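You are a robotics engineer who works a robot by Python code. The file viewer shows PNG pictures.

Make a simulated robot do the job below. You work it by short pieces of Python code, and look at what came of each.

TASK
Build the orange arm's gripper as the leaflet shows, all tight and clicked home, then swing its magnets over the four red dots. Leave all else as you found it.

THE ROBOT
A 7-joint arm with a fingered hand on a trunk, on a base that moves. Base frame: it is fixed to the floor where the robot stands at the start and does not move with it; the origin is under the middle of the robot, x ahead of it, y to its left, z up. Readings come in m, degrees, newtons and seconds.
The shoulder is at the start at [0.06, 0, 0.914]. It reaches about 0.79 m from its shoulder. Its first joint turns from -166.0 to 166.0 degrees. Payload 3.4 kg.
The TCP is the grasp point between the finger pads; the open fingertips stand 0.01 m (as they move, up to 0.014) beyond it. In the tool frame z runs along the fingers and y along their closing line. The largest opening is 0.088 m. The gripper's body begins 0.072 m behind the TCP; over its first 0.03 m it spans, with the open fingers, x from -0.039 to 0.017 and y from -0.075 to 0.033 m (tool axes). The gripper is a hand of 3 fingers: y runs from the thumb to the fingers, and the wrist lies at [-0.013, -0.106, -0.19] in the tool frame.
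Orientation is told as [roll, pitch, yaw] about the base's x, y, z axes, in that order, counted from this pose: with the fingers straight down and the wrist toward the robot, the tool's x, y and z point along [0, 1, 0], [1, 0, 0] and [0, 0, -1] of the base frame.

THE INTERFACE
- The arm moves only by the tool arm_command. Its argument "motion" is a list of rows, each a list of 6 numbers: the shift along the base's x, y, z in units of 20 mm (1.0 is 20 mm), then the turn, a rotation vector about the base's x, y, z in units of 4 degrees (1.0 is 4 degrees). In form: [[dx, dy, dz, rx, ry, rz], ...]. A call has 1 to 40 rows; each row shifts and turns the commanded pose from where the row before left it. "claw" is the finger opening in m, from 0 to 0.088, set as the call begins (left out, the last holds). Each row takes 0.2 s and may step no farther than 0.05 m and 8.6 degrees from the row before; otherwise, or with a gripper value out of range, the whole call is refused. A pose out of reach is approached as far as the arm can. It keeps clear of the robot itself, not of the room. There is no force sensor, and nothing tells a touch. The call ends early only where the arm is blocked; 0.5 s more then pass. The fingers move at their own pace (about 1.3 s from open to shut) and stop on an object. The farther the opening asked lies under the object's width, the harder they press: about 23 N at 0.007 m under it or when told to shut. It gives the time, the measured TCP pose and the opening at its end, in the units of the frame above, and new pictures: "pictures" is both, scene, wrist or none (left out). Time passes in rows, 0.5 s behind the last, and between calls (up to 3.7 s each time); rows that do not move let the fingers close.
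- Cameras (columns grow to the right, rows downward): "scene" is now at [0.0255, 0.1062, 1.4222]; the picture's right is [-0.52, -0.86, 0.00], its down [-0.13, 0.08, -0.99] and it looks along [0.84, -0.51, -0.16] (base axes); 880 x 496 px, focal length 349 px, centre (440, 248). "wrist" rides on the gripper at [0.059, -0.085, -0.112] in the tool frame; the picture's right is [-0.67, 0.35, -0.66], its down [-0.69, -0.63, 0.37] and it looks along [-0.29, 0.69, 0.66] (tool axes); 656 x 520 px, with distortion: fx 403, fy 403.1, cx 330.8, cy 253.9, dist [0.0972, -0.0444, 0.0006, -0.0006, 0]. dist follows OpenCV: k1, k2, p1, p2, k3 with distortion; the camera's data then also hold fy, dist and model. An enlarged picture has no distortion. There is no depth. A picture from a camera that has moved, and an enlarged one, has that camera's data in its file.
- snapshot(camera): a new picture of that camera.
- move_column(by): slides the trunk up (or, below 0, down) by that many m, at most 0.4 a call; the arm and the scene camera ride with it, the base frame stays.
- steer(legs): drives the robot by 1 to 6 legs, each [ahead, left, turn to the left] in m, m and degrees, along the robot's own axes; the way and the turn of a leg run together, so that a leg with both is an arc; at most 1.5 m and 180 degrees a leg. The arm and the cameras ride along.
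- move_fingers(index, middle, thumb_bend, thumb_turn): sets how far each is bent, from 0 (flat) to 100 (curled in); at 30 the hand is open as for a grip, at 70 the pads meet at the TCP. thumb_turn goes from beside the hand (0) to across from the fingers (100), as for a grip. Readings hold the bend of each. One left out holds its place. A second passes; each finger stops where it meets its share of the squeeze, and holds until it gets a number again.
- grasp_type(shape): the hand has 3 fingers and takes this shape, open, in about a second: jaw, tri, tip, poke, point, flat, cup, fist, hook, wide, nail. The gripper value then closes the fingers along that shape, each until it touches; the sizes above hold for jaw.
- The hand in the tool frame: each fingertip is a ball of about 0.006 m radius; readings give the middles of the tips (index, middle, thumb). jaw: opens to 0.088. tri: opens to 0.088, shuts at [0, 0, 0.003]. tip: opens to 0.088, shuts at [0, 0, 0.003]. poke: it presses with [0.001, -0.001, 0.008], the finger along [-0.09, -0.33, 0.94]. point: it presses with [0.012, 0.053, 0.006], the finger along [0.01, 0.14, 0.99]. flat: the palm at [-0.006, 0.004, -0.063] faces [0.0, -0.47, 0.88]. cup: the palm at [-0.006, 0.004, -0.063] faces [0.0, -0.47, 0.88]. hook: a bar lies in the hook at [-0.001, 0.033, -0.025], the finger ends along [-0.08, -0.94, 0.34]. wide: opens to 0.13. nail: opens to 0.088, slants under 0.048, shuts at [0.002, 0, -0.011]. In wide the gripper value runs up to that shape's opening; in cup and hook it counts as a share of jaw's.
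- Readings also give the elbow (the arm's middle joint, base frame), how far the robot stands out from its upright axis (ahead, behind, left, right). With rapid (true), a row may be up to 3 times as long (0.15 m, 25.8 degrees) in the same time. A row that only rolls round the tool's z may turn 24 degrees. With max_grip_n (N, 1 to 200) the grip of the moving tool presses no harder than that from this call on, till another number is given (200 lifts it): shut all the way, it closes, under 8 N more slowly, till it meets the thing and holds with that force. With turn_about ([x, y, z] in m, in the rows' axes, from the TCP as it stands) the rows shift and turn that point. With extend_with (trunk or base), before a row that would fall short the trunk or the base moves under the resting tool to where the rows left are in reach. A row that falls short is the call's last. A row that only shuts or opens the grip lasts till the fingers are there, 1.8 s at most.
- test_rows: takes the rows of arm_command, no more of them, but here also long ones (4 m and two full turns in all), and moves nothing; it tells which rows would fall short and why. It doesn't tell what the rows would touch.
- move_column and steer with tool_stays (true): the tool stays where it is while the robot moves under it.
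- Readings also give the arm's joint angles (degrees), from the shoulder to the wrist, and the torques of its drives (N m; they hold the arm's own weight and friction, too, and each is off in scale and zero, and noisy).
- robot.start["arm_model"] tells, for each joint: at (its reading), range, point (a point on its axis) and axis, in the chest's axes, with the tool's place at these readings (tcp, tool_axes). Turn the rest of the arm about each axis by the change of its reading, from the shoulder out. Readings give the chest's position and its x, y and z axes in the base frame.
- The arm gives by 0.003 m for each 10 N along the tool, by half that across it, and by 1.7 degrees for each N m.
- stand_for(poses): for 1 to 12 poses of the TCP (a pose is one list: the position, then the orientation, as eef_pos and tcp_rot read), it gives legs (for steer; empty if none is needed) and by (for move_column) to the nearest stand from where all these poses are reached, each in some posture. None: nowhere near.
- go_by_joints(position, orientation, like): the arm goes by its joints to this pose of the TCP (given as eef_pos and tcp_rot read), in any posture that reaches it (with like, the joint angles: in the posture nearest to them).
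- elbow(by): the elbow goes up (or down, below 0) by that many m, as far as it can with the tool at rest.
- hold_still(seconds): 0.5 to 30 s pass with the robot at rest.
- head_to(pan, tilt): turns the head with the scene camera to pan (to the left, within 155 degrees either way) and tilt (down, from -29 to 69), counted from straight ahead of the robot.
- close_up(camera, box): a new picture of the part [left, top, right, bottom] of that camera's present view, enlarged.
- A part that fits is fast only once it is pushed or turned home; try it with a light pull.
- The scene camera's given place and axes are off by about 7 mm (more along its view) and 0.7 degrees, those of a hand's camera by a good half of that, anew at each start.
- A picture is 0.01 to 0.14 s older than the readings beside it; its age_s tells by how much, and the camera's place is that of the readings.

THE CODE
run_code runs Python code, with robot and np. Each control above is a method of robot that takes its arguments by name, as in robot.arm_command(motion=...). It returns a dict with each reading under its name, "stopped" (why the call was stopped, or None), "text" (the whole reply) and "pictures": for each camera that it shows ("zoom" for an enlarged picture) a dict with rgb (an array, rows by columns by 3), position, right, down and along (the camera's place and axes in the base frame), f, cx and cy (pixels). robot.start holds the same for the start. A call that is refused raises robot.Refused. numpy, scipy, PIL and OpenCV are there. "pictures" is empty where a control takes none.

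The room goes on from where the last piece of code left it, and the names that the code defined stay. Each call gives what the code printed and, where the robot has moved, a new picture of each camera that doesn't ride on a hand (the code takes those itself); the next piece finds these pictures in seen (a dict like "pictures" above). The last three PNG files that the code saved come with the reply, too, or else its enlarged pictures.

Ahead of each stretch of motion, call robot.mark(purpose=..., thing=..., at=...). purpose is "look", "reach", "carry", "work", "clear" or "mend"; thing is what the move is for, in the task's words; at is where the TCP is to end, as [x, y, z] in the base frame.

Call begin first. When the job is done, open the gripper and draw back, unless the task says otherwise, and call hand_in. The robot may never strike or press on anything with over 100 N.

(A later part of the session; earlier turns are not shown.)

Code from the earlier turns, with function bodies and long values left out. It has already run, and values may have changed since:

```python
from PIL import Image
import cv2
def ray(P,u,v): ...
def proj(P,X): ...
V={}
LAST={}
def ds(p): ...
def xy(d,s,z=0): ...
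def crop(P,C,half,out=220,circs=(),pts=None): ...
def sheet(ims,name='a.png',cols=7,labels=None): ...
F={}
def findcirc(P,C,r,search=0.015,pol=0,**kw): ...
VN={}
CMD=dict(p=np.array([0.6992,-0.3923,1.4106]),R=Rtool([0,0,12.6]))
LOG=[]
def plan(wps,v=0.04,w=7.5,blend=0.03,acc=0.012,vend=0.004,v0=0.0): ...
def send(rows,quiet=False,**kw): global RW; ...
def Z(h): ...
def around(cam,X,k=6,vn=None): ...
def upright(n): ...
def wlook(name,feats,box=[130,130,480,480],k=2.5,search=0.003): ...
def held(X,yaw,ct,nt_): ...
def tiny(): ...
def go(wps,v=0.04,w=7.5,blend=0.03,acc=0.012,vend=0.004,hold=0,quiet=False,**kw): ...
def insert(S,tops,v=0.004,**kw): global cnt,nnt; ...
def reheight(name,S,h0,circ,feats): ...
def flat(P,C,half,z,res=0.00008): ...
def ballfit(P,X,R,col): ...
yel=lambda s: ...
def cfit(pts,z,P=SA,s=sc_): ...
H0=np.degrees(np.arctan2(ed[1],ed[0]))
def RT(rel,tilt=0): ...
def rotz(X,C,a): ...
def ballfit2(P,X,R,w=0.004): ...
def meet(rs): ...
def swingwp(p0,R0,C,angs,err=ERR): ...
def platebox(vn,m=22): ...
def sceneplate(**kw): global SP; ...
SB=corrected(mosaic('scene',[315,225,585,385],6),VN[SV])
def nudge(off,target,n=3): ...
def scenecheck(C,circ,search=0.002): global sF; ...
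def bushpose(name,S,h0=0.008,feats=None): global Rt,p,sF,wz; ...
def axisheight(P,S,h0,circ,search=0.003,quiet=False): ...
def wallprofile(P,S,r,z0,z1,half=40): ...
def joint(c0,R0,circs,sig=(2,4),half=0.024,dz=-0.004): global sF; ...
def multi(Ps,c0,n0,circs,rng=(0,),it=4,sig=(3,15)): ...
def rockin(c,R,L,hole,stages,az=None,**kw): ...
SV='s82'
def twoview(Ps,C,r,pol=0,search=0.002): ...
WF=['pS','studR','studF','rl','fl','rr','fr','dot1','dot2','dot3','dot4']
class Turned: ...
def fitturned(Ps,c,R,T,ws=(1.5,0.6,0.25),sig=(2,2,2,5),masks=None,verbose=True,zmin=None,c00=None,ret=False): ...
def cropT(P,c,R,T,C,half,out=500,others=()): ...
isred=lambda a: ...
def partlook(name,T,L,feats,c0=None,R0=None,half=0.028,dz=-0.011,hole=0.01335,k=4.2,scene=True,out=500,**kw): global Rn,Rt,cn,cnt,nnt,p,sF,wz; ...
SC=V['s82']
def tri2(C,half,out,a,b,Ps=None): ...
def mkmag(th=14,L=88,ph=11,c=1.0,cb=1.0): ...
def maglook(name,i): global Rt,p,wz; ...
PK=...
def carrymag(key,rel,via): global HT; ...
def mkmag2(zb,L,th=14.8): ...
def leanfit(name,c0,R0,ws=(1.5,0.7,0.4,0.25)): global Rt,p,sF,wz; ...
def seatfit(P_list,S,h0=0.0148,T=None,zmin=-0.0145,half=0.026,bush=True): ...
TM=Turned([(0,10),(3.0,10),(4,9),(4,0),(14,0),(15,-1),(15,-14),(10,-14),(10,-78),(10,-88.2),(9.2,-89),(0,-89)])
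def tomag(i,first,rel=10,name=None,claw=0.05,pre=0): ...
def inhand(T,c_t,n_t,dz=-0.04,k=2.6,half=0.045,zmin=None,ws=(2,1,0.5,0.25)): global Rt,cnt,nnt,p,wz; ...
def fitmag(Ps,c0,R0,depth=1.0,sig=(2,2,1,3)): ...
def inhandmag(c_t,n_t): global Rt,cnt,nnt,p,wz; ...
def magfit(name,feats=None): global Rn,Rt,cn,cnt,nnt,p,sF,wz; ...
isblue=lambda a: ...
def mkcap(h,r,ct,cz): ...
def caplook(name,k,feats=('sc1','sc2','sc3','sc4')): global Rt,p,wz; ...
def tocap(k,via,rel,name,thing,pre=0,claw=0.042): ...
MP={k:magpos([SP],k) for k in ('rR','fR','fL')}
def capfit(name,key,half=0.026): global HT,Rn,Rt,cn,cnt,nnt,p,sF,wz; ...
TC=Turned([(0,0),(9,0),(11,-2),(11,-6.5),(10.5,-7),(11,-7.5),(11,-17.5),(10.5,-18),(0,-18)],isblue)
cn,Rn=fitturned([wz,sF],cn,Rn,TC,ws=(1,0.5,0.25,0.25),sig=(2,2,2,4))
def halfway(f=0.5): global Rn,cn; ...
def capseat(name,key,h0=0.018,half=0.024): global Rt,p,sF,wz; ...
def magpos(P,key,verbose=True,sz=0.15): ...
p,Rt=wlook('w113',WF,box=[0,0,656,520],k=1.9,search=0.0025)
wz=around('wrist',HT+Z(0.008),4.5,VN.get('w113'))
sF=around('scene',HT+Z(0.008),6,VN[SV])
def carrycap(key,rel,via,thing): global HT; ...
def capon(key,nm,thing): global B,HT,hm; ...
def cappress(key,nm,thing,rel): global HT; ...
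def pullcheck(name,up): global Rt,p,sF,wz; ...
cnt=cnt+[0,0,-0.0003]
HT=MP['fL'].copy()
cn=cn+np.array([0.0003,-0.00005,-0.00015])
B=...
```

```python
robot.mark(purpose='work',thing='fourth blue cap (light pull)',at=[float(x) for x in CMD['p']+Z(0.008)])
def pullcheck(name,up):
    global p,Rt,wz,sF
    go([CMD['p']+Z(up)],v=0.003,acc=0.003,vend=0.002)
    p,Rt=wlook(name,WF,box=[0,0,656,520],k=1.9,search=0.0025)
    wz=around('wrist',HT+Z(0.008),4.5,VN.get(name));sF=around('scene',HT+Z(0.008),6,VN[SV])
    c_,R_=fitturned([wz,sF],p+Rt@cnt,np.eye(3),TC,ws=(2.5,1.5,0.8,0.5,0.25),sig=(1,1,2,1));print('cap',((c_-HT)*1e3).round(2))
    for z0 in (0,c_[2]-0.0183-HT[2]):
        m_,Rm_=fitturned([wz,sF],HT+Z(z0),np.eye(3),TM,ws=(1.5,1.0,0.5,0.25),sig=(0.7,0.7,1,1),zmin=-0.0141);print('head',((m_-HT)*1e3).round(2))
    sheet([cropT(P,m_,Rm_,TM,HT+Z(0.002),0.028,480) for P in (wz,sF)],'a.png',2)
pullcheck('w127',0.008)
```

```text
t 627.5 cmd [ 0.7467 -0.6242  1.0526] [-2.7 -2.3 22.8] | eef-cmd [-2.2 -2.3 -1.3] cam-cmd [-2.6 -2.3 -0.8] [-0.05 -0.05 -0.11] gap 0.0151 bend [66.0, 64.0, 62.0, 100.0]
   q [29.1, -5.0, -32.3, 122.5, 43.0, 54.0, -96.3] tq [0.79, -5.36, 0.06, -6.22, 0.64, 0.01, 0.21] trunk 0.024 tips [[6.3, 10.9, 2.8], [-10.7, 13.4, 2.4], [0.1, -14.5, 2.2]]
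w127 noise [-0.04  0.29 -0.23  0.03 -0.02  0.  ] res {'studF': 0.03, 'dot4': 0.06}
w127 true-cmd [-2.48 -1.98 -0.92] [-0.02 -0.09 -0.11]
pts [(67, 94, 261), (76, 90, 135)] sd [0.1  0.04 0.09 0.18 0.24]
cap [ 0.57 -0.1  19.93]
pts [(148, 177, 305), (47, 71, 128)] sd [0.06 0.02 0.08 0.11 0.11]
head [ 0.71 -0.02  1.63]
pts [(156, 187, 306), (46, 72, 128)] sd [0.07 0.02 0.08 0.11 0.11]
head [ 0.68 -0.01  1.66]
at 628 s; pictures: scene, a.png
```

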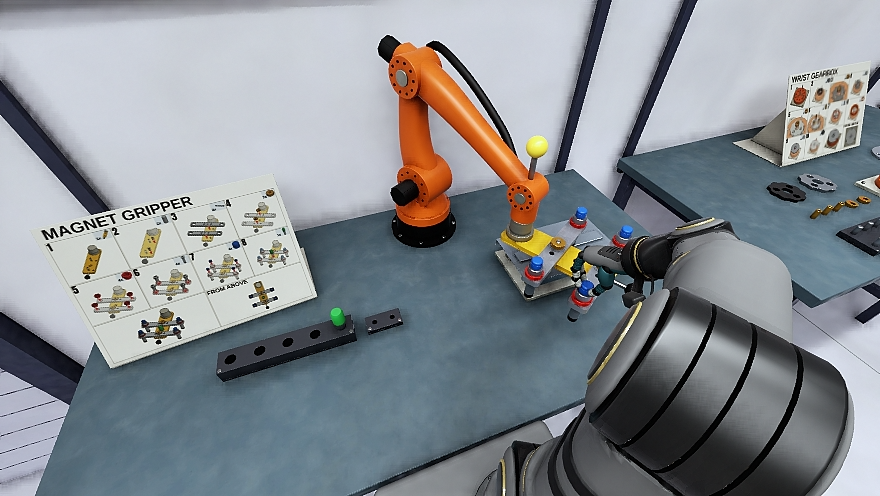

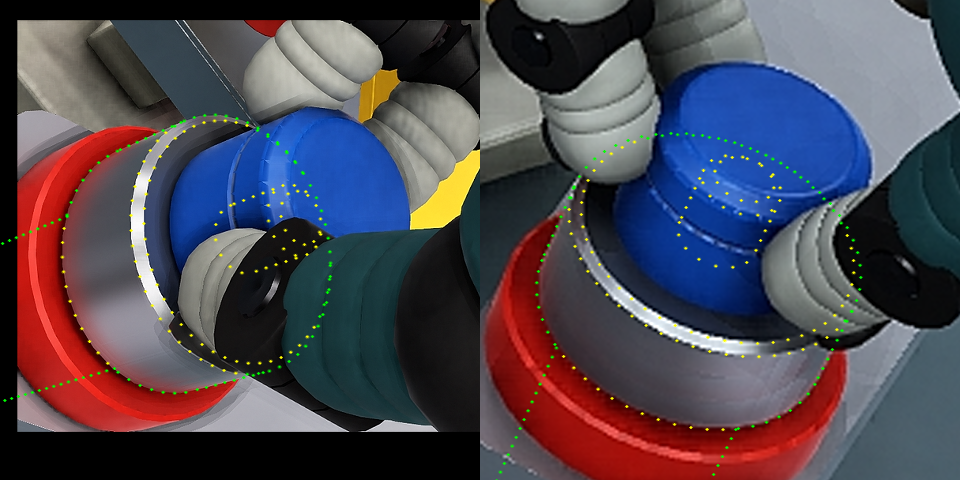

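```python
def mksens(hb,cz,rt,L=81.3,col=None): return Turned([(0,0),(rt,0),(13,-cz),(13,-hb),(9,-hb),(9,-L+0.8),(8.2,-L),(0,-L)],col)
isgreen=lambda a:(a[...,1]>1.5*a[...,0])&(a[...,1]>1.3*a[...,2])
c0=xy(0.3128,0.5119,0.9468)
for hb,cz,rt in ((30,6,10.1),(30,8,10.1),(31,7,10.1),(32,6,10.1),(32,8,10.1),(33,8,10.1),(34,8,10.1),(32,7,10.4)):
    T_=mksens(hb,cz,rt);c_,R_,E=fitturned([SB,SC,V['w88']],c0,np.eye(3),T_,ws=(2.5,1.5,0.8,0.5),sig=(3,3,3,0.2),verbose=False,ret=True,zmin=-0.05)
    e=np.concatenate([((proj(P,c_+X@R_.T)-ee)*nr).sum(1)/ppm for P,X,nr,ee,ppm,_ in E]);print(hb,cz,rt,ds(c_).round(4),np.abs(e).mean().round(3),len(e))
T_=mksens(32,7,10.1);c_,R_=fitturned([SB,SC],c0,np.eye(3),T_,ws=(2.5,1.5,0.8,0.5),sig=(3,3,3,0.2),zmin=-0.05)
sheet([cropT(P,c_,R_,T_,c_-Z(0.025),0.034,480) for P in (SB,SC,V['w88'])],'a.png',3)
Image.fromarray(crop(SP,F['pS'][0],0.016,400)).save('b.png')
```

```text
30 6 10.1 [0.313  0.5119 0.9465] 0.135 332
30 8 10.1 [0.313  0.5119 0.9465] 0.145 322
31 7 10.1 [0.313  0.5119 0.9466] 0.094 331
32 6 10.1 [0.313  0.5119 0.9466] 0.122 331
32 8 10.1 [0.313  0.5119 0.9466] 0.129 320
33 8 10.1 [0.313  0.5119 0.9466] 0.162 312
34 8 10.1 [0.313  0.5119 0.9466] 0.13 287
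32 7 10.4 [0.313  0.5119 0.9463] 0.138 325
pts [(124, 127, 128), (124, 124, 124)] sd [0.11 0.04 0.14 0.09 0.17]
at 628 s; pictures: a.png, b.png
```

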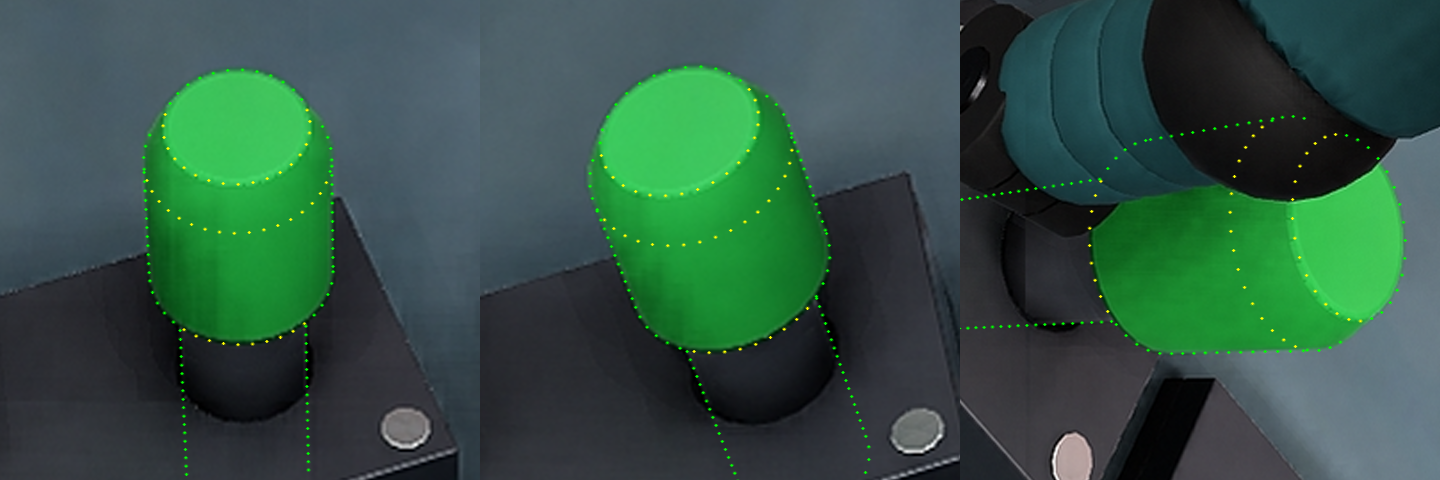

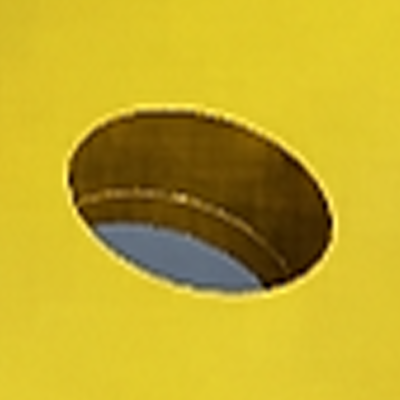

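```python
LS=0.0805
TS=Turned([(0,0),(10.1,0),(13,-7),(13,-31),(12.5,-31.5),(9,-31.5),(9,-79.7),(8.2,-80.5),(0,-80.5)])
SE=xy(0.3130,0.5119,0.9466);SO=np.array([-0.0012,0.0,-0.012])
go([CMD['p']-Z(0.002)],v=0.002,acc=0.002,vend=0.002,quiet=True)
Rg=RT(8);pg=SE-Rg@SO-np.array([-0.0022,-0.002,-0.0003])
robot.mark(purpose='reach',thing='green sensor',at=[float(x) for x in pg])
rows=[[0.]*6]*2+plan([CMD['p']+Z(0.04),(xy(0.155,0.865,1.09),RT(10)),(xy(0.25,0.70,1.07),RT(8)),(pg+Z(0.07),Rg),(pg,Rg)],v=0.042,blend=0.025,vend=0.003)
t=robot.test_rows(motion=rows)['text'];print(t[:60])
if t.startswith('every row'):
    send(rows,claw=0.046)
    p,Rt=wlook('w128',['sc1','sc2','sc3','sc4'],box=[0,0,656,520],k=1.9,search=0.003)
    wz=around('wrist',SE-Z(0.02),3.4,VN.get('w128'));c1,R1=fitturned([wz],SE,np.eye(3),TS,ws=(3,1.5,0.6,0.25),sig=(1,1,0.7,0.3),zmin=-0.05)
    off=Rt.T@(c1-p);print('shift',((c1-SE)*1e3).round(1),'in tool',(off*1e3).round(1))
    Image.fromarray(np.hstack([cv2.resize(V['w128']['rgb'],(630,500),interpolation=cv2.INTER_AREA),cropT(wz,c1,R1,TS,c1-Z(0.02),0.035,500)])).save('a.png')
    sceneplate(keys=PK,mininl=0.6)
```

```text
every row is in reach
fingertips at the last pose, as now be
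t 634.4 cmd [ 0.8322 -0.1574  0.9349] [ 0.   0.  20.7] | eef-cmd [-3.2 -1.8  1. ] cam-cmd [-3.9 -1.9 -0.1] [-0.19 -0.28 -0.02] gap 0.045 bend [50.0, 49.0, 50.0, 100.0]
   q [-4.6, 23.4, 24.1, 114.1, -69.6, 20.1, 77.8] tq [1.08, -8.87, 0.97, -4.52, -0.1, -0.27, 0.18] trunk 0.024 tips [[4.8, 28.4, 2.0], [-8.8, 28.7, 2.8], [0.5, -28.9, 2.0]]
w128 noise [ 0.23  0.28  0.01  0.01 -0.01  0.01] res {'sc1': 0.01}
w128 true-cmd [-3.61 -1.6  -0.11] [-0.19 -0.28 -0.01]
pts [(143, 167, 209)] sd [0.1  0.03 0.1  0.06 0.1 ]
shift [0.1 0.1 0. ] in tool [ -2.1   1.4 -11.8]
plate moved [-0.07  0.    0.01] total [ 105.3 -203.8] 30.25 {'pS': 0.08, 'studR': 0.06, 'studF': 0.04, 'fl': 0.04}
at 634 s; pictures: scene, a.png
```

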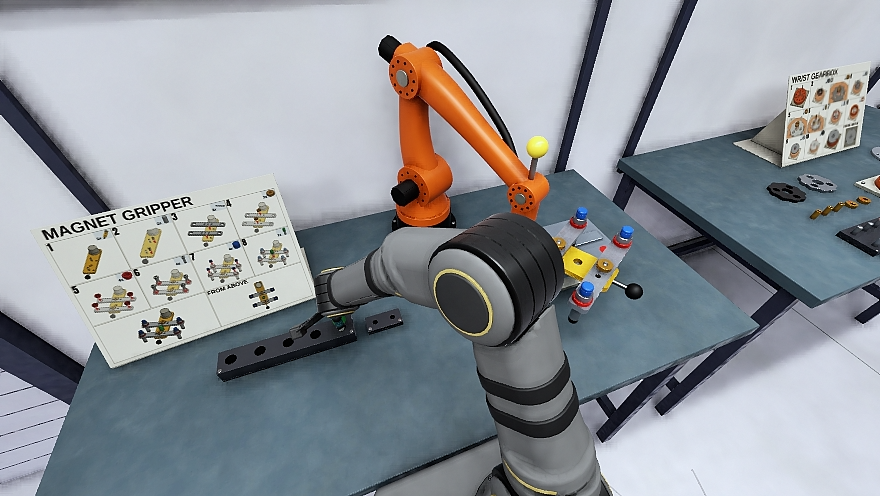

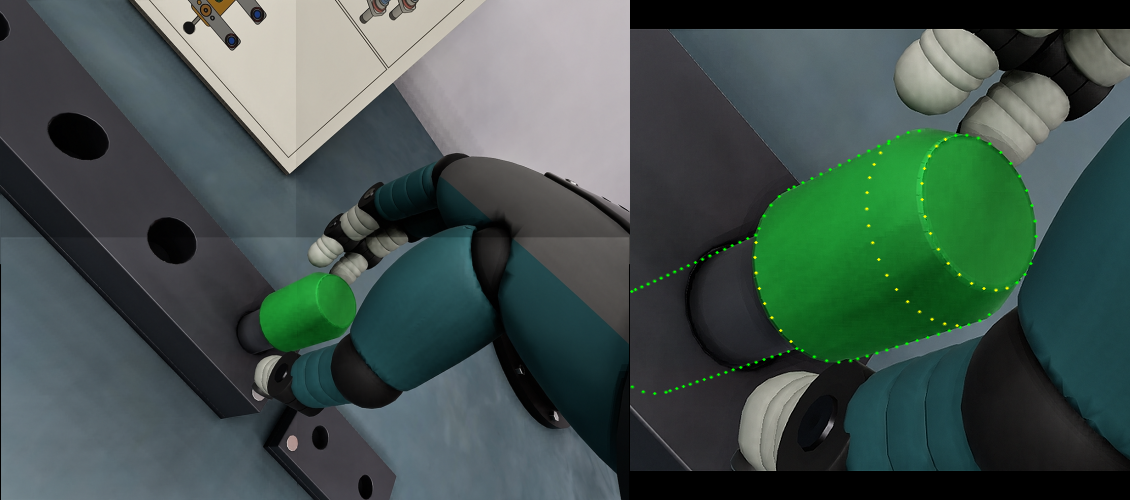

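```python
send(nudge(off,[-0.0012,0.0,-0.0118],3),claw=0.0155)
if LAST['finger_gap']>0.0235: send([[0.]*6]*2)
robot.mark(purpose='carry',thing='green sensor',at=[float(x) for x in F['pS'][0]+Z(0.0195)])
go([CMD['p']+Z(0.045)],v=0.012,acc=0.004,vend=0.008)
inhand(TS,np.array([-0.0015,0,-0.012]),np.array([0,0,-1.]),dz=-0.036,k=2.8,half=0.04,zmin=-0.065,ws=(2.5,1.2,0.5,0.25))
```

```text
t 635.6 cmd [ 0.8338 -0.1577  0.9349] [ 0.   0.  20.7] | eef-cmd [-3.6 -1.7 -0.3] cam-cmd [-3.  -2.9  0.6] [-0.18 -0.11 -0.03] gap 0.0218 bend [61.0, 61.0, 61.0, 100.0]
   q [-4.3, 23.5, 24.2, 113.8, -69.2, 20.1, 77.2] tq [0.7, -8.88, 0.86, -4.92, -0.19, -0.22, 0.2] trunk 0.024 tips [[5.6, 15.8, 3.2], [-9.3, 15.7, 2.6], [-0.3, -13.7, 2.1]]
t 637.4 cmd [ 0.8338 -0.1577  0.9799] [ 0.   0.  20.7] | eef-cmd [-2.5 -3.2  0.6] cam-cmd [-2.9 -2.6  0.8] [-0.17 -0.24 -0.05] gap 0.0178 bend [61.0, 61.0, 62.0, 100.0]
   q [2.7, 18.3, 31.9, 112.1, -53.8, 24.6, 61.3] tq [0.8, -7.92, 0.76, -5.38, -0.22, -0.32, 0.21] trunk 0.024 tips [[5.1, 15.6, 3.6], [-10.4, 16.2, 3.5], [-0.3, -16.1, 2.9]]
pts [(110, 139, 237)] sd [0.14 0.04 0.13 0.06 0.12]
in hand [ -0.6  -0.1 -11.9] [0.28 0.29]
at 637 s; pictures: scene, a.png
```

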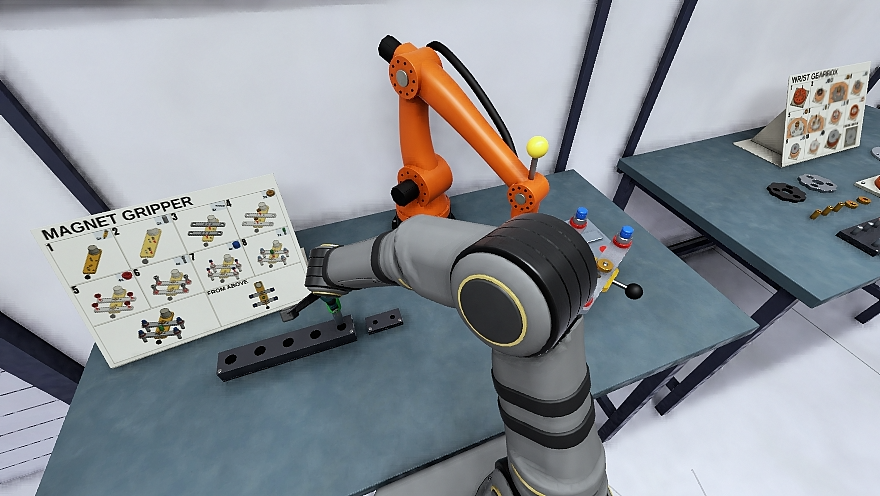

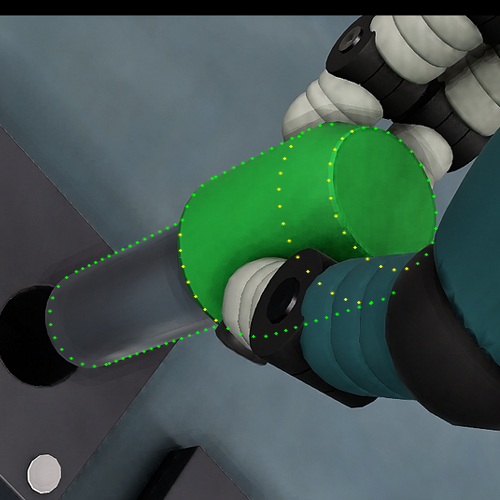

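```python
HT=F['pS'][0].copy();ER=np.array([-0.0024,-0.002,0.0]);nnt=np.array([0,0,-1.])
pt,Rp=held(HT+Z(LS+0.006),H0-35,cnt,nnt);pt=pt-ER
go([np.r_[CMD['p'][:2],1.04],(xy(0.25,0.70,1.125),RT(-5)),(xy(0.18,0.90,1.142),RT(-25)),(pt+Z(0.055),Rp),(pt,Rp)],v=0.04,acc=0.008,vend=0.003,blend=0.025)
WS=['studR','studF','rl','fl','rr','fr','dot1','dot2','dot3','dot4']
def sensfit(name,scene=True):
    global p,Rt,cn,Rn,wz,sF,cnt,nnt
    p,Rt=wlook(name,WS,box=[0,0,656,520],k=1.9,search=0.0025)
    c0=p+Rt@cnt;R0=upright(Rt@nnt).T;out_=c0[2]-HT[2];mid=c0-Z(min(out_,LS)/2)
    wz=around('wrist',mid,2.7,VN.get(name));sF=around('scene',mid,5,VN[SV])
    c0,R0=fitturned([wz],c0,R0,TS,ws=(2.5,1.2,0.5,0.25),sig=(2,2,1,3),zmin=-(out_-0.001))
    cn,Rn=fitturned([wz,sF],c0,R0,TS,ws=(1.5,0.6,0.25),sig=(1,1,1,2),zmin=-(out_-0.001)) if scene else (c0,R0);cnt=Rt.T@(cn-p);nnt=Rt.T@Rn[:,2]
    l=min(LS,cn[2]-HT[2]);B=cn-l*Rn[:,2]-HT
    print('top',((cn-HT)*1e3).round(2),'tilt',np.degrees(Rn[:2,2]).round(2),'tip/at hole',(B*1e3).round(2),'wrist only',((c0-l*R0[:,2]-HT)*1e3).round(2),'in tool',(cnt*1e3).round(1),np.degrees(nnt[:2]).round(1))
    hf=max(0.03,min(out_,0.1)*0.5+0.012)
    sheet([cropT(P,cn,Rn,TS,mid,hf*f_,520,[(HT,0.00935)]) for P,f_ in ((wz,0.85),(sF,1.05))],'a.png',2);return B
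B=sensfit('w129')
```

```text
t 642.6 cmd [ 0.8515 -0.6675  1.0743] [  0.    0.  -22.3] | eef-cmd [-2.8 -1.5 -0.7] cam-cmd [-2.8 -1.9 -0.1] [ 0.02 -0.21 -0.14] gap 0.0193 bend [62.0, 62.0, 61.0, 100.0]
   q [36.9, 5.8, -10.0, 106.4, 15.4, 32.3, -22.0] tq [0.42, -7.12, -0.27, -5.75, 0.07, -0.6, 0.25] trunk 0.024 tips [[5.1, 15.6, 3.6], [-9.1, 13.8, 3.0], [1.6, -15.7, 2.7]]
w129 noise [-0.33  0.03 -0.29 -0.02  0.04  0.05] res {'studR': 0.05, 'studF': 0.02, 'rl': 0.05, 'fl': 0.05}
w129 true-cmd [-3.16 -1.81 -0.39] [ 0.01 -0.17 -0.09]
pts [(159, 196, 296)] sd [0.09 0.11 0.13 0.05 0.05]
pts [(158, 196, 296), (180, 213, 237)] sd [0.07 0.08 0.09 0.04 0.04]
top [ 0.07 -1.01 85.06] tilt [ 0.88 -1.17] tip/at hole [-1.17  0.63  4.58] wrist only [-1.13  0.57  4.52] in tool [ -1.4   1.2 -10.8] [-0.7  1.4]
at 643 s; pictures: scene, a.png
```

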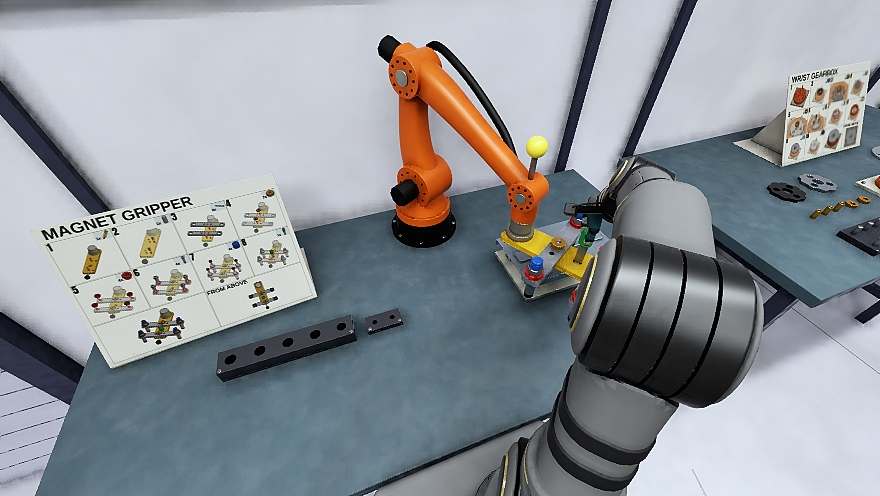

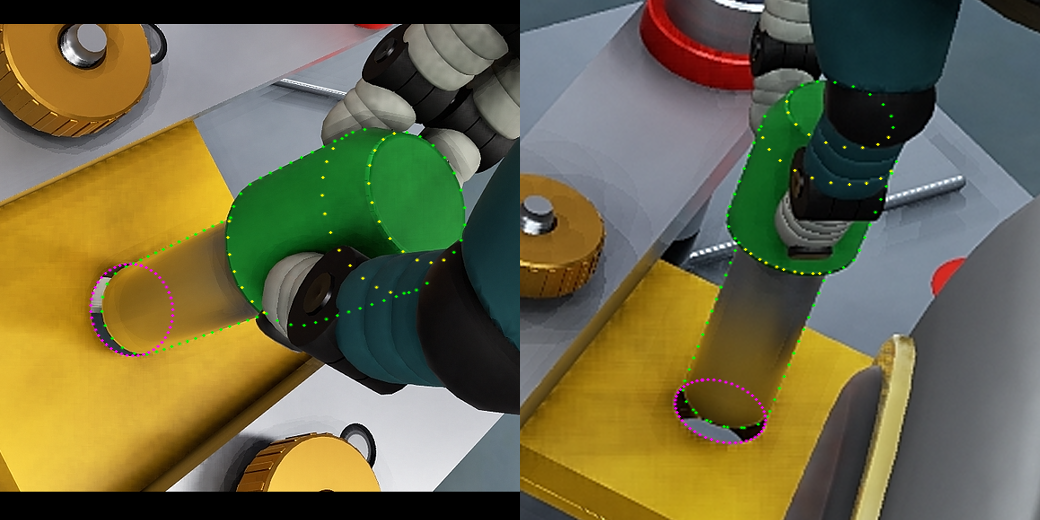

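```python
insert(HT,[LS+0.002,LS-0.008],v=0.004)
B=sensfit('w130')
if np.linalg.norm(B[:2])<0.0012 and abs(cn[2]-HT[2]-(LS-0.008))<0.002 and np.linalg.norm(Rn[:2,2])<0.05:
    insert(HT,[0.062,0.0345],v=0.008)
    B=sensfit('w131')
```

```text
t 644.1 cmd [ 0.8516 -0.6667  1.0617] [ -0.7  -1.3 -22.3] | eef-cmd [-3.  -0.5  1.2] cam-cmd [-2.2 -0.1  2.1] [-0.12 -0.18 -0.04] gap 0.0154 bend [70.0, 62.0, 63.0, 100.0]
   q [36.6, 5.5, -9.7, 109.2, 15.5, 28.1, -22.6] tq [1.92, -6.4, -1.0, -4.56, -0.11, -0.44, 0.12] trunk 0.024 tips [[4.3, 7.6, 2.6], [-9.7, 15.0, 2.6], [0.9, -9.8, 1.0]]
w130 noise [-0.81 -0.8  -0.77 -0.02  0.04  0.01] res {'studR': 0.05, 'studF': 0.02, 'rl': 0.01, 'fl': 0.04}
w130 true-cmd [-3.12 -0.93  1.3 ] [-0.14 -0.14 -0.04]
pts [(35, 75, 253)] sd [0.18 0.21 0.24 0.21 0.17]
pts [(38, 75, 254), (40, 87, 182)] sd [0.12 0.14 0.16 0.15 0.14]
top [-2.55  2.3  75.37] tilt [-0.98  2.72] tip/at hole [-1.26 -1.28  0.1 ] wrist only [ 0.09 -2.96 -0.21] in tool [ -1.1  -1.7 -12.1] [ 1.3 -0.5]
at 644 s; pictures: scene, a.png
```

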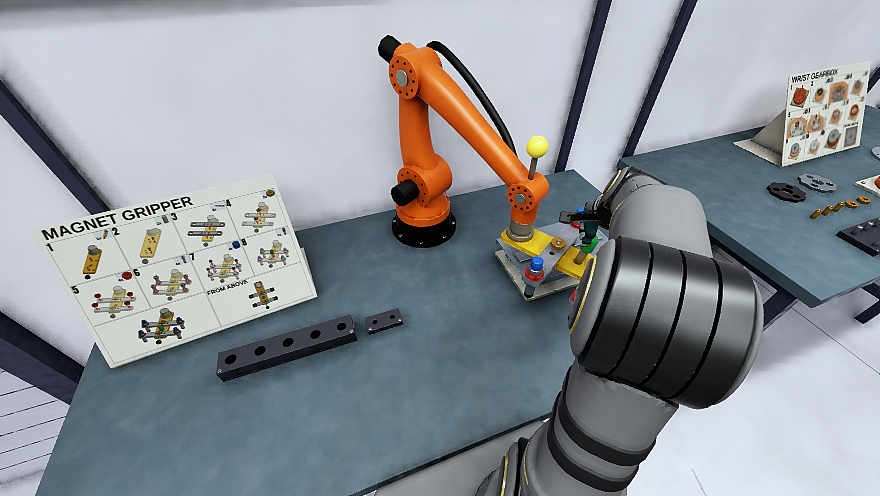

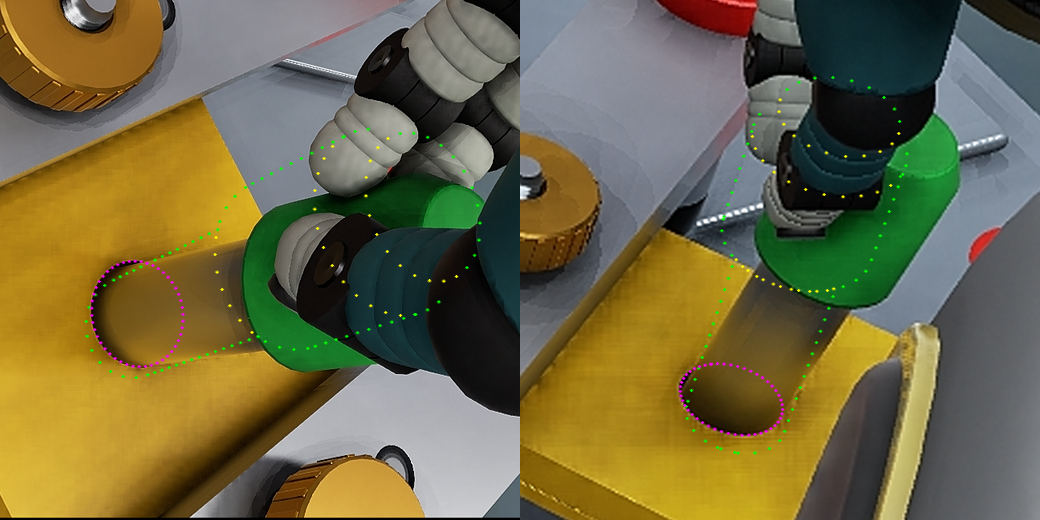

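```python
sceneplate(keys=['studR','studF','rl','fl'],mininl=0.6);print((F['pS'][0]-HT)*1e3)
ax=-Rt[:,0]*[1,1,0];ax/=np.linalg.norm(ax);best=None
for tl in (10,14,18):
    for dep in (0.003,0.006):
        n0=ax*np.sin(np.radians(tl))+Z(np.cos(np.radians(tl)));c0=HT+ax*0.0005+(LS-dep)*n0
        c2,R2,E=fitturned([wz,sF],c0,upright(n0).T,TS,ws=(3,2,1.2,0.6,0.3,0.25),sig=(4,4,3,5),zmin=-0.07,ret=True,verbose=False)
        sc=sum((np.abs(((proj(P,c2+X@R2.T)-ee)*nr).sum(1))<max(1,0.12*ppm)).sum() for P,X,nr,ee,ppm,_ in E)
        print(tl,dep,sc,((c2-HT)*1e3).round(1),np.degrees(R2[:2,2]).round(1),'tip',((c2-LS*R2[:,2]-HT)*1e3).round(1))
        if best is None or sc>best[0]: best=(sc,c2,R2)
_,cM,RM=best;print('grip centre in tool',(Rt.T@(cM-0.015*RM[:,2]-p)*1e3).round(1),np.degrees(Rt.T@RM[:,2]).round(1))
mid=HT+Z(0.037)+ax*0.008
sheet([cropT(wz,cM,RM,TS,mid,0.045,600,[(HT,0.00935)]),cropT(sF,cM,RM,TS,mid,0.052,600,[(HT,0.00935)])],'a.png',2)
```

```text
plate moved [ 0.16 -0.05  0.14] total [ 105.5 -203.9] 30.39 {'studR': 0.04, 'rl': 0.04}
[ 0.1607 -0.0453  0.    ]
10 0.003 129 [-9.9 -5.7 81.3] [-8.1 -2.2] tip [ 1.5 -2.6  1.6]
10 0.006 227 [-5.3 -9.  71.8] [-4.  -6.8] tip [ 0.3  0.6 -7.9]
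14 0.003 93 [ -5.9 -15.5  75.5] [ -4.6 -12.6] tip [ 0.5  2.2 -2.7]
14 0.006 137 [-5.6 -9.4 76.2] [-4.1 -6.6] tip [ 0.1 -0.1 -3.6]
18 0.003 72 [-14.1 -16.8  75.9] [-11.4 -14. ] tip [ 2.   2.8 -0.5]
18 0.006 79 [ -8.6 -25.9  68.9] [ -5.2 -25. ] tip [-1.3  9.3 -3.2]
grip centre in tool [-10.3  -0.2   6.5] [ -8.7   0.3 -56.6]
at 644 s; pictures: a.png
```

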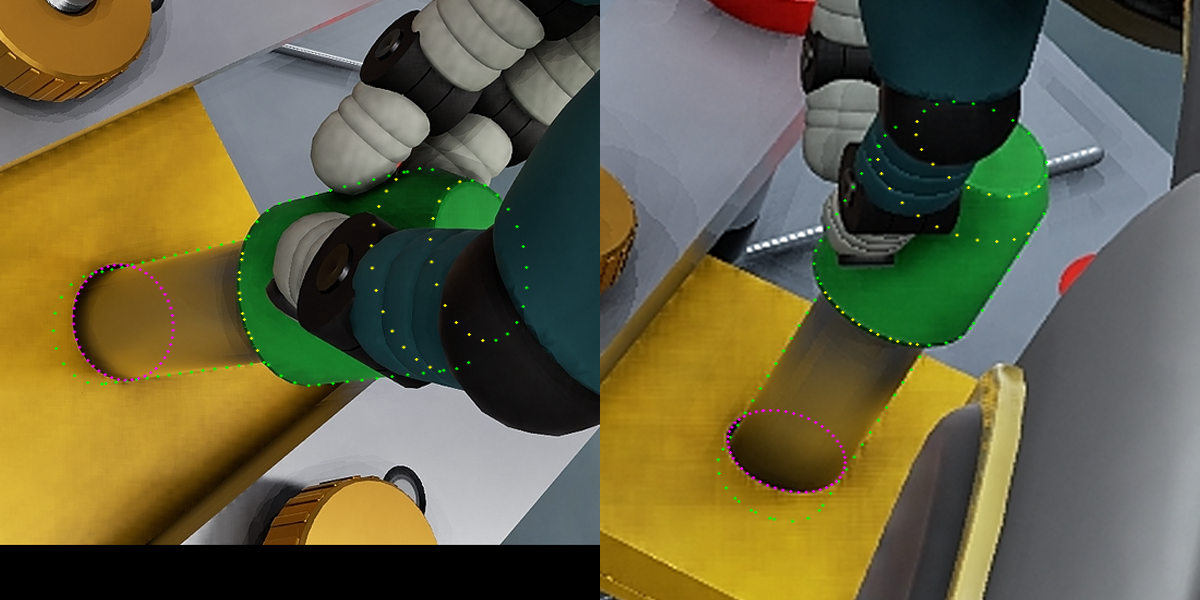

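```python
robot.mark(purpose='mend',thing='green sensor (pushed aslant by the grip)',at=[float(x) for x in CMD['p']])
send([[0.]*6]*2,claw=0.04)
sceneplate(keys=['studR','studF','rl','fl'],mininl=0.6);HT=F['pS'][0].copy()
def sensseat(name,h0=0.032):
    global p,Rt,wz,sF
    p,Rt=wlook(name,WS,box=[0,0,656,520],k=1.9,search=0.0025)
    wz=around('wrist',HT+Z(0.015),4,VN.get(name));sF=around('scene',HT+Z(0.015),6,VN[SV])
    c_,R_=fitturned([wz,sF],HT+Z(h0),np.eye(3),TS,ws=(2.5,1.5,0.8,0.5,0.25),sig=(0.5,0.5,3,1),zmin=-0.0313)
    print('top',((c_-HT)*1e3).round(2),np.degrees(R_[:2,2]).round(1),'in tool',(Rt.T@(c_-p)*1e3).round(1))
    sheet([cropT(P,c_,R_,TS,HT+Z(0.015),0.027,520) for P in (wz,sF)],'a.png',2);return c_
c_=sensseat('w132')
```

```text
t 645.2 cmd [ 0.8516 -0.6667  1.0617] [ -0.7  -1.3 -22.3] | eef-cmd [-3.2 -1.4  0.6] cam-cmd [-4.4 -2.3  0.9] [-0.2  -0.07 -0.1 ] gap 0.0392 bend [52.0, 52.0, 53.0, 100.0]
   q [36.7, 5.6, -9.8, 109.3, 15.6, 28.1, -22.8] tq [0.61, -7.0, -0.32, -5.65, 0.09, -0.47, 0.22] trunk 0.024 tips [[5.3, 26.5, 3.5], [-9.5, 24.5, 3.7], [-0.6, -26.7, 2.2]]
plate moved [-0.02 -0.04  0.03] total [ 105.5 -203.9] 30.42 {'studR': 0.05, 'rl': 0.05}
w132 noise [ 0.81  0.14 -0.78  0.02  0.03  0.1 ] res {'studR': 0.05, 'studF': 0.02, 'rl': 0.04, 'fl': 0.07, 'dot3': 0.06}
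w132 true-cmd [-3.53 -2.02  0.05] [-0.18 -0.04  0.  ]
pts [(117, 142, 197), (93, 99, 111)] sd [0.07 0.09 0.11 0.15 0.11]
top [ 0.46 -0.35 32.63] [ 0.9 -1.1] in tool [-0.6  1.2 29.5]
at 645 s; pictures: scene, a.png
```

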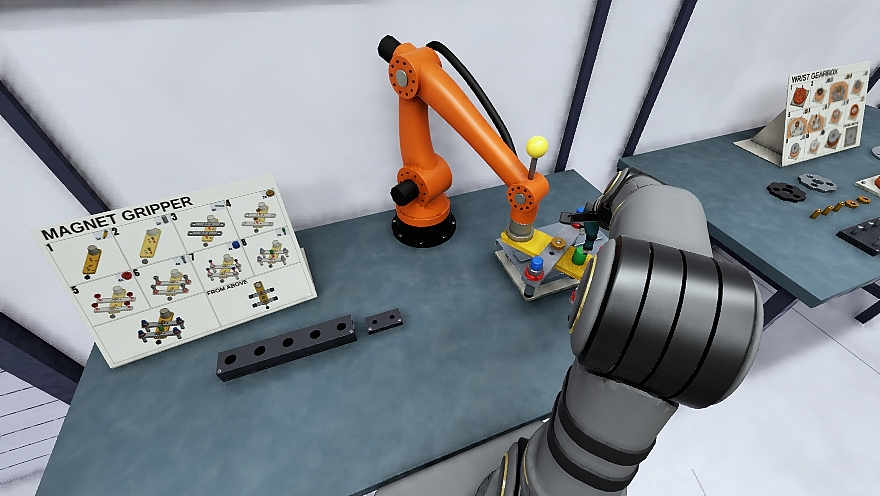

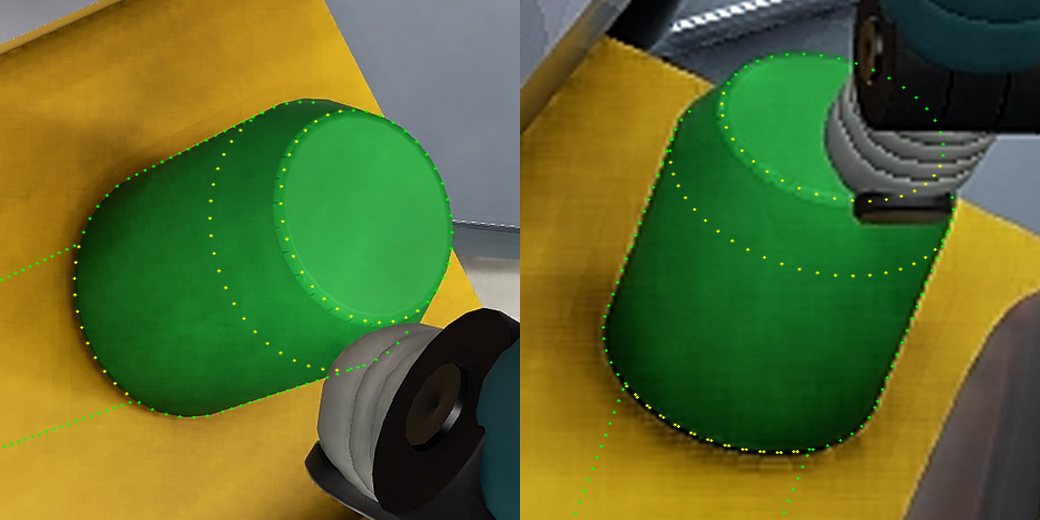

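```python
R_=RT(-35);er=p-CMD['p'];er[2]=0
pt=np.r_[c_[:2],HT[2]+0.0315]-R_@np.array([-0.001,0,0])-er
robot.mark(purpose='work',thing='green sensor (press it home)',at=[float(x) for x in pt+Z(0.008)])
send([[0.]*6]+plan([(pt+Z(0.016),R_),pt],v=0.005,w=2,acc=0.004,vend=0.002,blend=0.002)+[[0.]*6],claw=0.0)
c_=sensseat('w133',0.0316)
go([CMD['p']+Z(0.0135)],v=0.007,acc=0.005,vend=0.005,quiet=True)
c_=sensseat('w134',0.0316)
```

```text
t 648.6 cmd [ 0.8533 -0.6675  1.0311] [ -0.   -0.  -22.3] | eef-cmd [-2.8 -1.6  8.8] cam-cmd [-2.4 -2.9  9.1] [-0.51 -0.82 -0.16] gap 0.0001 bend [72.0, 72.0, 73.0, 100.0]
   q [37.8, 8.5, -9.1, 110.0, 19.5, 25.6, -26.3] tq [1.25, 0.94, -0.66, 2.22, -0.75, 1.33, 0.03] trunk 0.024 tips [[4.2, -1.8, 1.6], [-9.5, 0.5, 1.9], [-1.4, 0.7, -0.8]]
w133 noise [-0.95 -0.02  0.06 -0.03  0.06  0.05] res {'studR': 0.05, 'studF': 0.02, 'rl': 0.06, 'fl': 0.06}
w133 true-cmd [-3.35 -2.93  9.11] [-0.55 -0.76 -0.11]
pts [(103, 118, 197), (77, 103, 112)] sd [0.06 0.09 0.12 0.15 0.12]
top [ 0.09 -0.08 30.95] [-0.1  0.2] in tool [-0.1 -1.1  9.6]
w134 noise [-0.3  -0.82 -0.7  -0.04  0.04  0.05] res {'studR': 0.06, 'studF': 0.01, 'rl': 0.04, 'fl': 0.06}
w134 true-cmd [-3.99 -2.46 -0.45] [-0.33 -0.18  0.05]
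pts [(124, 145, 197), (89, 103, 111)] sd [0.05 0.07 0.11 0.09 0.08]
top [ 0.36 -0.38 31.44] [ 0.9 -1.1] in tool [-0.4  0.1 13.1]
at 650 s; pictures: scene, a.png
```

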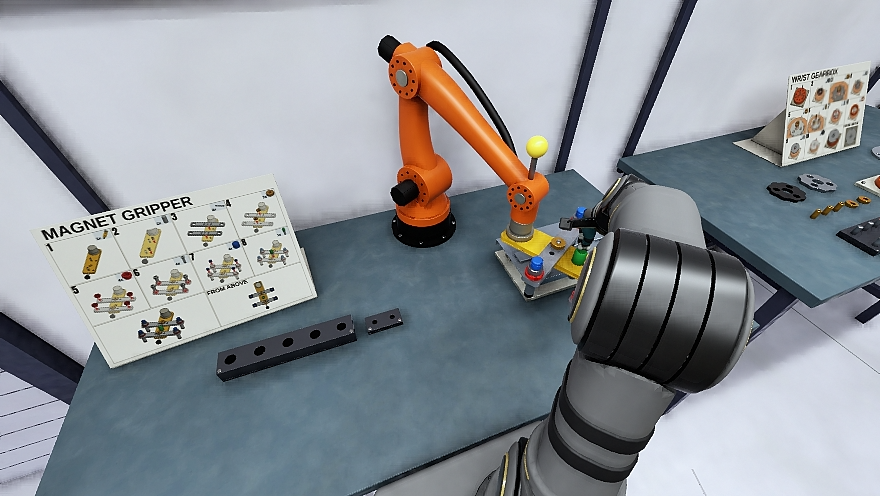

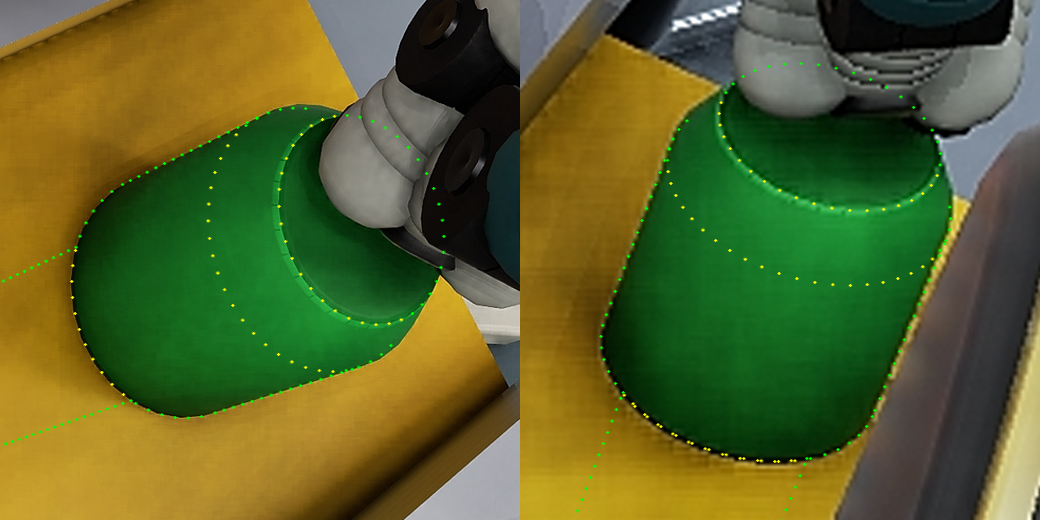

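```python
ims=[]
for k in ('rr','fr'):
    for nm in ('w84','w86'):
        ims.append(crop(V[nm],F[k][0],0.009,300))
sheet(ims,'a.png',4)
for k in ('rr','fr'):
    for nm in ('w83','w84','w86','w115'):
        P=V[nm];o1=findcirc(P,F[k][0],0.00535,0.002,pol=1,rtol=0.05)
        if o1 is None: continue
        o2=findcirc(P,o1['C'],0.0039,0.0015,pol=0,rtol=0.1)
        if o2 is None: continue
        oo,d=ray(P,*o2['uv']);S=o1['C'];t=((S[:2]-oo[:2])@d[:2])/(d[:2]@d[:2]);X=oo+t*d
        print(k,nm,'r',round(o2['r']*1e3,2),'inl',round(o2['inl'],2),'top over bar',round((X[2]-S[2])*1e3,2),'side',round(np.linalg.norm(X[:2]-S[:2])*1e3,2))
```

```text
rr w83 r 3.89 inl 0.66 top over bar 0.32 side 0.05
rr w84 r 3.8 inl 0.92 top over bar 0.46 side 0.07
rr w86 r 3.81 inl 0.92 top over bar 0.43 side 0.05
rr w115 r 3.84 inl 0.8 top over bar 0.49 side 0.08
fr w83 r 3.87 inl 0.98 top over bar -0.01 side 0.07
fr w84 r 3.85 inl 0.92 top over bar 0.05 side 0.06
fr w86 r 3.85 inl 0.91 top over bar 0.06 side 0.07
fr w115 r 3.87 inl 0.93 top over bar 0.14 side 0.05
at 650 s; pictures: a.png
```

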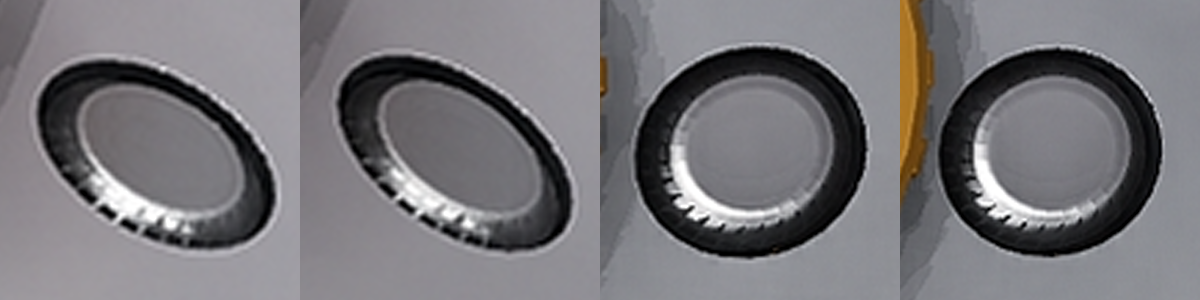

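```python
for L in LOG:
    t=L['rd']['time_s']
    if t<140: print(t,ds(L['cp']).round(4),'dz',round((L['rd']['eef_pos'][2]-L['cp'][2])*1e3,1),round((L['wp'][2]-L['cp'][2])*1e3,1),L['rd']['shape'],L['rd']['finger_gap'])
tiny()
```

```text
13.4 [0.3165 0.5812 0.9094] dz -1.0 -0.3 jaw 0.0247
14.7 [0.3161 0.5815 0.8823] dz 1.3 0.6 jaw 0.0247
16.6 [0.3161 0.5815 0.8823] dz -0.1 0.3 jaw 0.0001
17.8 [0.3131 0.5809 0.8823] dz 0.6 -0.2 jaw 0.0105
18.6 [0.3131 0.5809 0.8823] dz 0.8 -0.1 jaw 0.0035
20.2 [0.3131 0.5809 0.9323] dz 1.1 -0.1 jaw 0.0003
22.4 [0.3153 0.5768 0.8929] dz 0.5 0.5 jaw 0.0
24.6 [0.2751 0.6231 1.02  ] dz 1.2 0.7 jaw 0.0297
27.6 [0.3151 0.6232 0.905 ] dz 0.1 -0.1 nail 0.0196
28.9 [0.3131 0.6247 0.8703] dz -0.9 -0.5 nail 0.0197
30.5 [0.3131 0.6247 0.8703] dz -1.0 -0.5 nail 0.0057
32.2 [0.3131 0.6247 0.9203] dz -0.0 -0.4 nail 0.0041
36.0 [0.2134 0.8207 1.0132] dz -0.4 -1.3 nail 0.0033
37.7 [0.2135 0.8212 0.9972] dz 1.2 0.9 nail 0.0031
38.6 [0.2135 0.8212 0.9932] dz 2.8 2.9 nail 0.0034
39.5 [0.2135 0.8212 0.9992] dz -0.1 0.3 nail 0.0032
40.5 [0.2135 0.8212 1.0062] dz 0.4 0.7 nail 0.0032
41.7 [0.2135 0.8212 0.9955] dz 0.2 1.6 nail 0.0032
43.3 [0.2135 0.8212 0.9955] dz -0.3 1.1 nail 0.0227
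44.5 [0.2135 0.8212 1.014 ] dz -0.6 -0.7 nail 0.017
45.9 [0.2135 0.8212 1.014 ] dz -1.0 -1.0 nail 0.0
47.5 [0.2135 0.8212 1.    ] dz 6.1 5.4 nail 0.0
48.5 [0.2135 0.8212 1.011 ] dz -0.5 0.5 nail 0.0
49.4 [0.2135 0.8212 1.011 ] dz -0.4 0.6 nail 0.017
50.6 [0.2135 0.8212 0.9965] dz -0.3 -0.2 nail 0.0177
52.0 [0.2135 0.8212 0.9965] dz -0.4 -0.3 nail 0.0047
52.7 [0.2135 0.8212 0.9995] dz -2.0 -0.6 nail 0.004
53.6 [0.2135 0.8212 0.996 ] dz 0.8 1.6 nail 0.0032
55.2 [0.2135 0.8212 0.996 ] dz 0.4 1.2 nail 0.0256
57.1 [0.1935 0.8212 1.07  ] dz 0.2 -0.6 nail 0.0203
61.2 [0.1962 0.5884 0.8741] dz -0.9 -0.1 nail 0.0203
62.5 [0.1925 0.5879 0.8558] dz 1.1 -0.0 nail 0.0203
64.1 [0.1925 0.5879 0.8558] dz 0.8 -0.3 nail 0.005
65.8 [0.1925 0.5879 0.8958] dz -0.6 1.0 nail 0.0046
70.9 [0.1155 0.8071 1.0234] dz -1.1 -1.3 nail 0.0042
73.2 [0.1138 0.8069 1.0069] dz -0.6 -0.3 nail 0.0042
74.8 [0.1138 0.8069 1.0069] dz -0.7 -0.4 nail 0.0221
76.1 [0.1138 0.8119 1.0569] dz -1.1 -1.3 nail 0.0221
82.3 [0.1067 0.3397 0.8922] dz 0.7 -0.3 jaw 0.0529
83.4 [0.106  0.339  0.8702] dz -1.0 1.1 jaw 0.0529
84.8 [0.106  0.339  0.8702] dz -0.4 1.2 jaw 0.032
86.2 [0.106  0.339  0.9102] dz -0.6 -1.2 jaw 0.0287
91.4 [0.2118 0.7898 1.0463] dz 1.0 0.2 jaw 0.0281
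92.9 [0.2103 0.7896 1.0243] dz -1.3 -0.2 jaw 0.0288
94.6 [0.2107 0.7896 1.0095] dz 0.9 0.7 jaw 0.0289
95.9 [0.2107 0.7896 1.0095] dz 0.9 0.6 jaw 0.0481
98.4 [0.191  0.7594 1.0845] dz 0.3 1.4 jaw 0.0477
102.8 [0.27 0.62 1.06] dz -1.1 0.0 jaw 0.0514
107.2 [0.5257 0.6131 0.8939] dz 0.1 1.1 jaw 0.0554
108.3 [0.5269 0.6113 0.871 ] dz 1.5 1.5 jaw 0.055
109.7 [0.5269 0.6113 0.871 ] dz 1.6 3.3 jaw 0.0392
111.2 [0.5269 0.6113 0.873 ] dz -0.6 0.2 jaw 0.0315
112.8 [0.5269 0.6113 0.885 ] dz -0.0 0.1 jaw 0.0142
115.2 [0.4472 0.6191 0.8883] dz -0.4 -1.3 jaw 0.056
116.6 [0.4466 0.6201 0.8714] dz -0.1 0.6 jaw 0.056
118.5 [0.4466 0.6201 0.8714] dz 0.1 0.9 jaw 0.0296
121.0 [0.3707 0.6683 0.8722] dz 0.0 -0.8 jaw 0.0305
122.3 [0.3707 0.6683 0.8722] dz 0.4 -0.4 jaw 0.0564
124.2 [0.4652 0.6463 0.8704] dz 0.8 0.9 jaw 0.0573
125.0 [0.4652 0.6463 0.8704] dz 0.9 1.1 jaw 0.0464
126.6 [0.4652 0.6463 0.9054] dz -0.5 -0.5 jaw 0.0107
127.9 [0.4652 0.6463 0.9054] dz -0.3 -0.3 jaw 0.0498
129.2 [0.4647 0.6455 0.8707] dz -0.5 -0.3 jaw 0.0497
130.4 [0.4647 0.6455 0.8707] dz -0.6 -0.4 jaw 0.0331
130.9 [0.4647 0.6455 0.8707] dz -0.5 -0.4 jaw 0.0289
132.6 [0.4647 0.6455 0.9057] dz -1.9 -0.8 jaw 0.0286
138.6 [0.1111 0.7875 1.0462] dz -2.0 -1.1 jaw 0.0287
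at 650 s; pictures: t.png
```

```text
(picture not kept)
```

```python
robot.mark(purpose='work',thing='green sensor (light pull)',at=[float(x) for x in c_-Z(0.009)])
pgc=CMD['p']+Rt@(Rt.T@(c_-p)-np.array([-0.0008,0.0,-0.011]))
send([[0.]*6]*3+plan([pgc],v=0.008,acc=0.005,vend=0.003),claw=0.04,quiet=True)
send([[0.]*6]*3+plan([pgc+Z(0.0022)],v=0.0011,acc=0.002,vend=0.0011),claw=0.018)
c2=sensseat('w135',0.0316)
```

```text
t 654.5 cmd [ 0.8536 -0.6673  1.0227] [ -0.   -0.  -22.3] | eef-cmd [-2.1 -1.9 -1.9] cam-cmd [-3.6 -0.8 -0.7] [-0.32 -0.16 -0.11] gap 0.0215 bend [62.0, 62.0, 59.0, 100.0]
   q [38.3, 10.1, -8.5, 111.4, 21.3, 23.3, -28.2] tq [0.92, -9.31, -0.78, -7.39, 0.19, -1.12, 0.21] trunk 0.024 tips [[4.6, 14.9, 3.2], [-9.2, 16.2, 2.2], [-0.1, -17.8, 1.9]]
w135 noise [-0.02 -1.11 -0.87 -0.03  0.04  0.04] res {'studR': 0.05, 'studF': 0.01, 'rl': 0.03, 'fl': 0.06}
w135 true-cmd [-3.63 -1.96 -1.54] [-0.35 -0.12 -0.07]
pts [(76, 102, 195), (52, 72, 111)] sd [0.08 0.1  0.12 0.13 0.13]
top [ 0.25 -0.24 31.83] [ 0.6 -0.6] in tool [ -1.3  -0.3 -10.3]
at 655 s; pictures: scene, a.png
```

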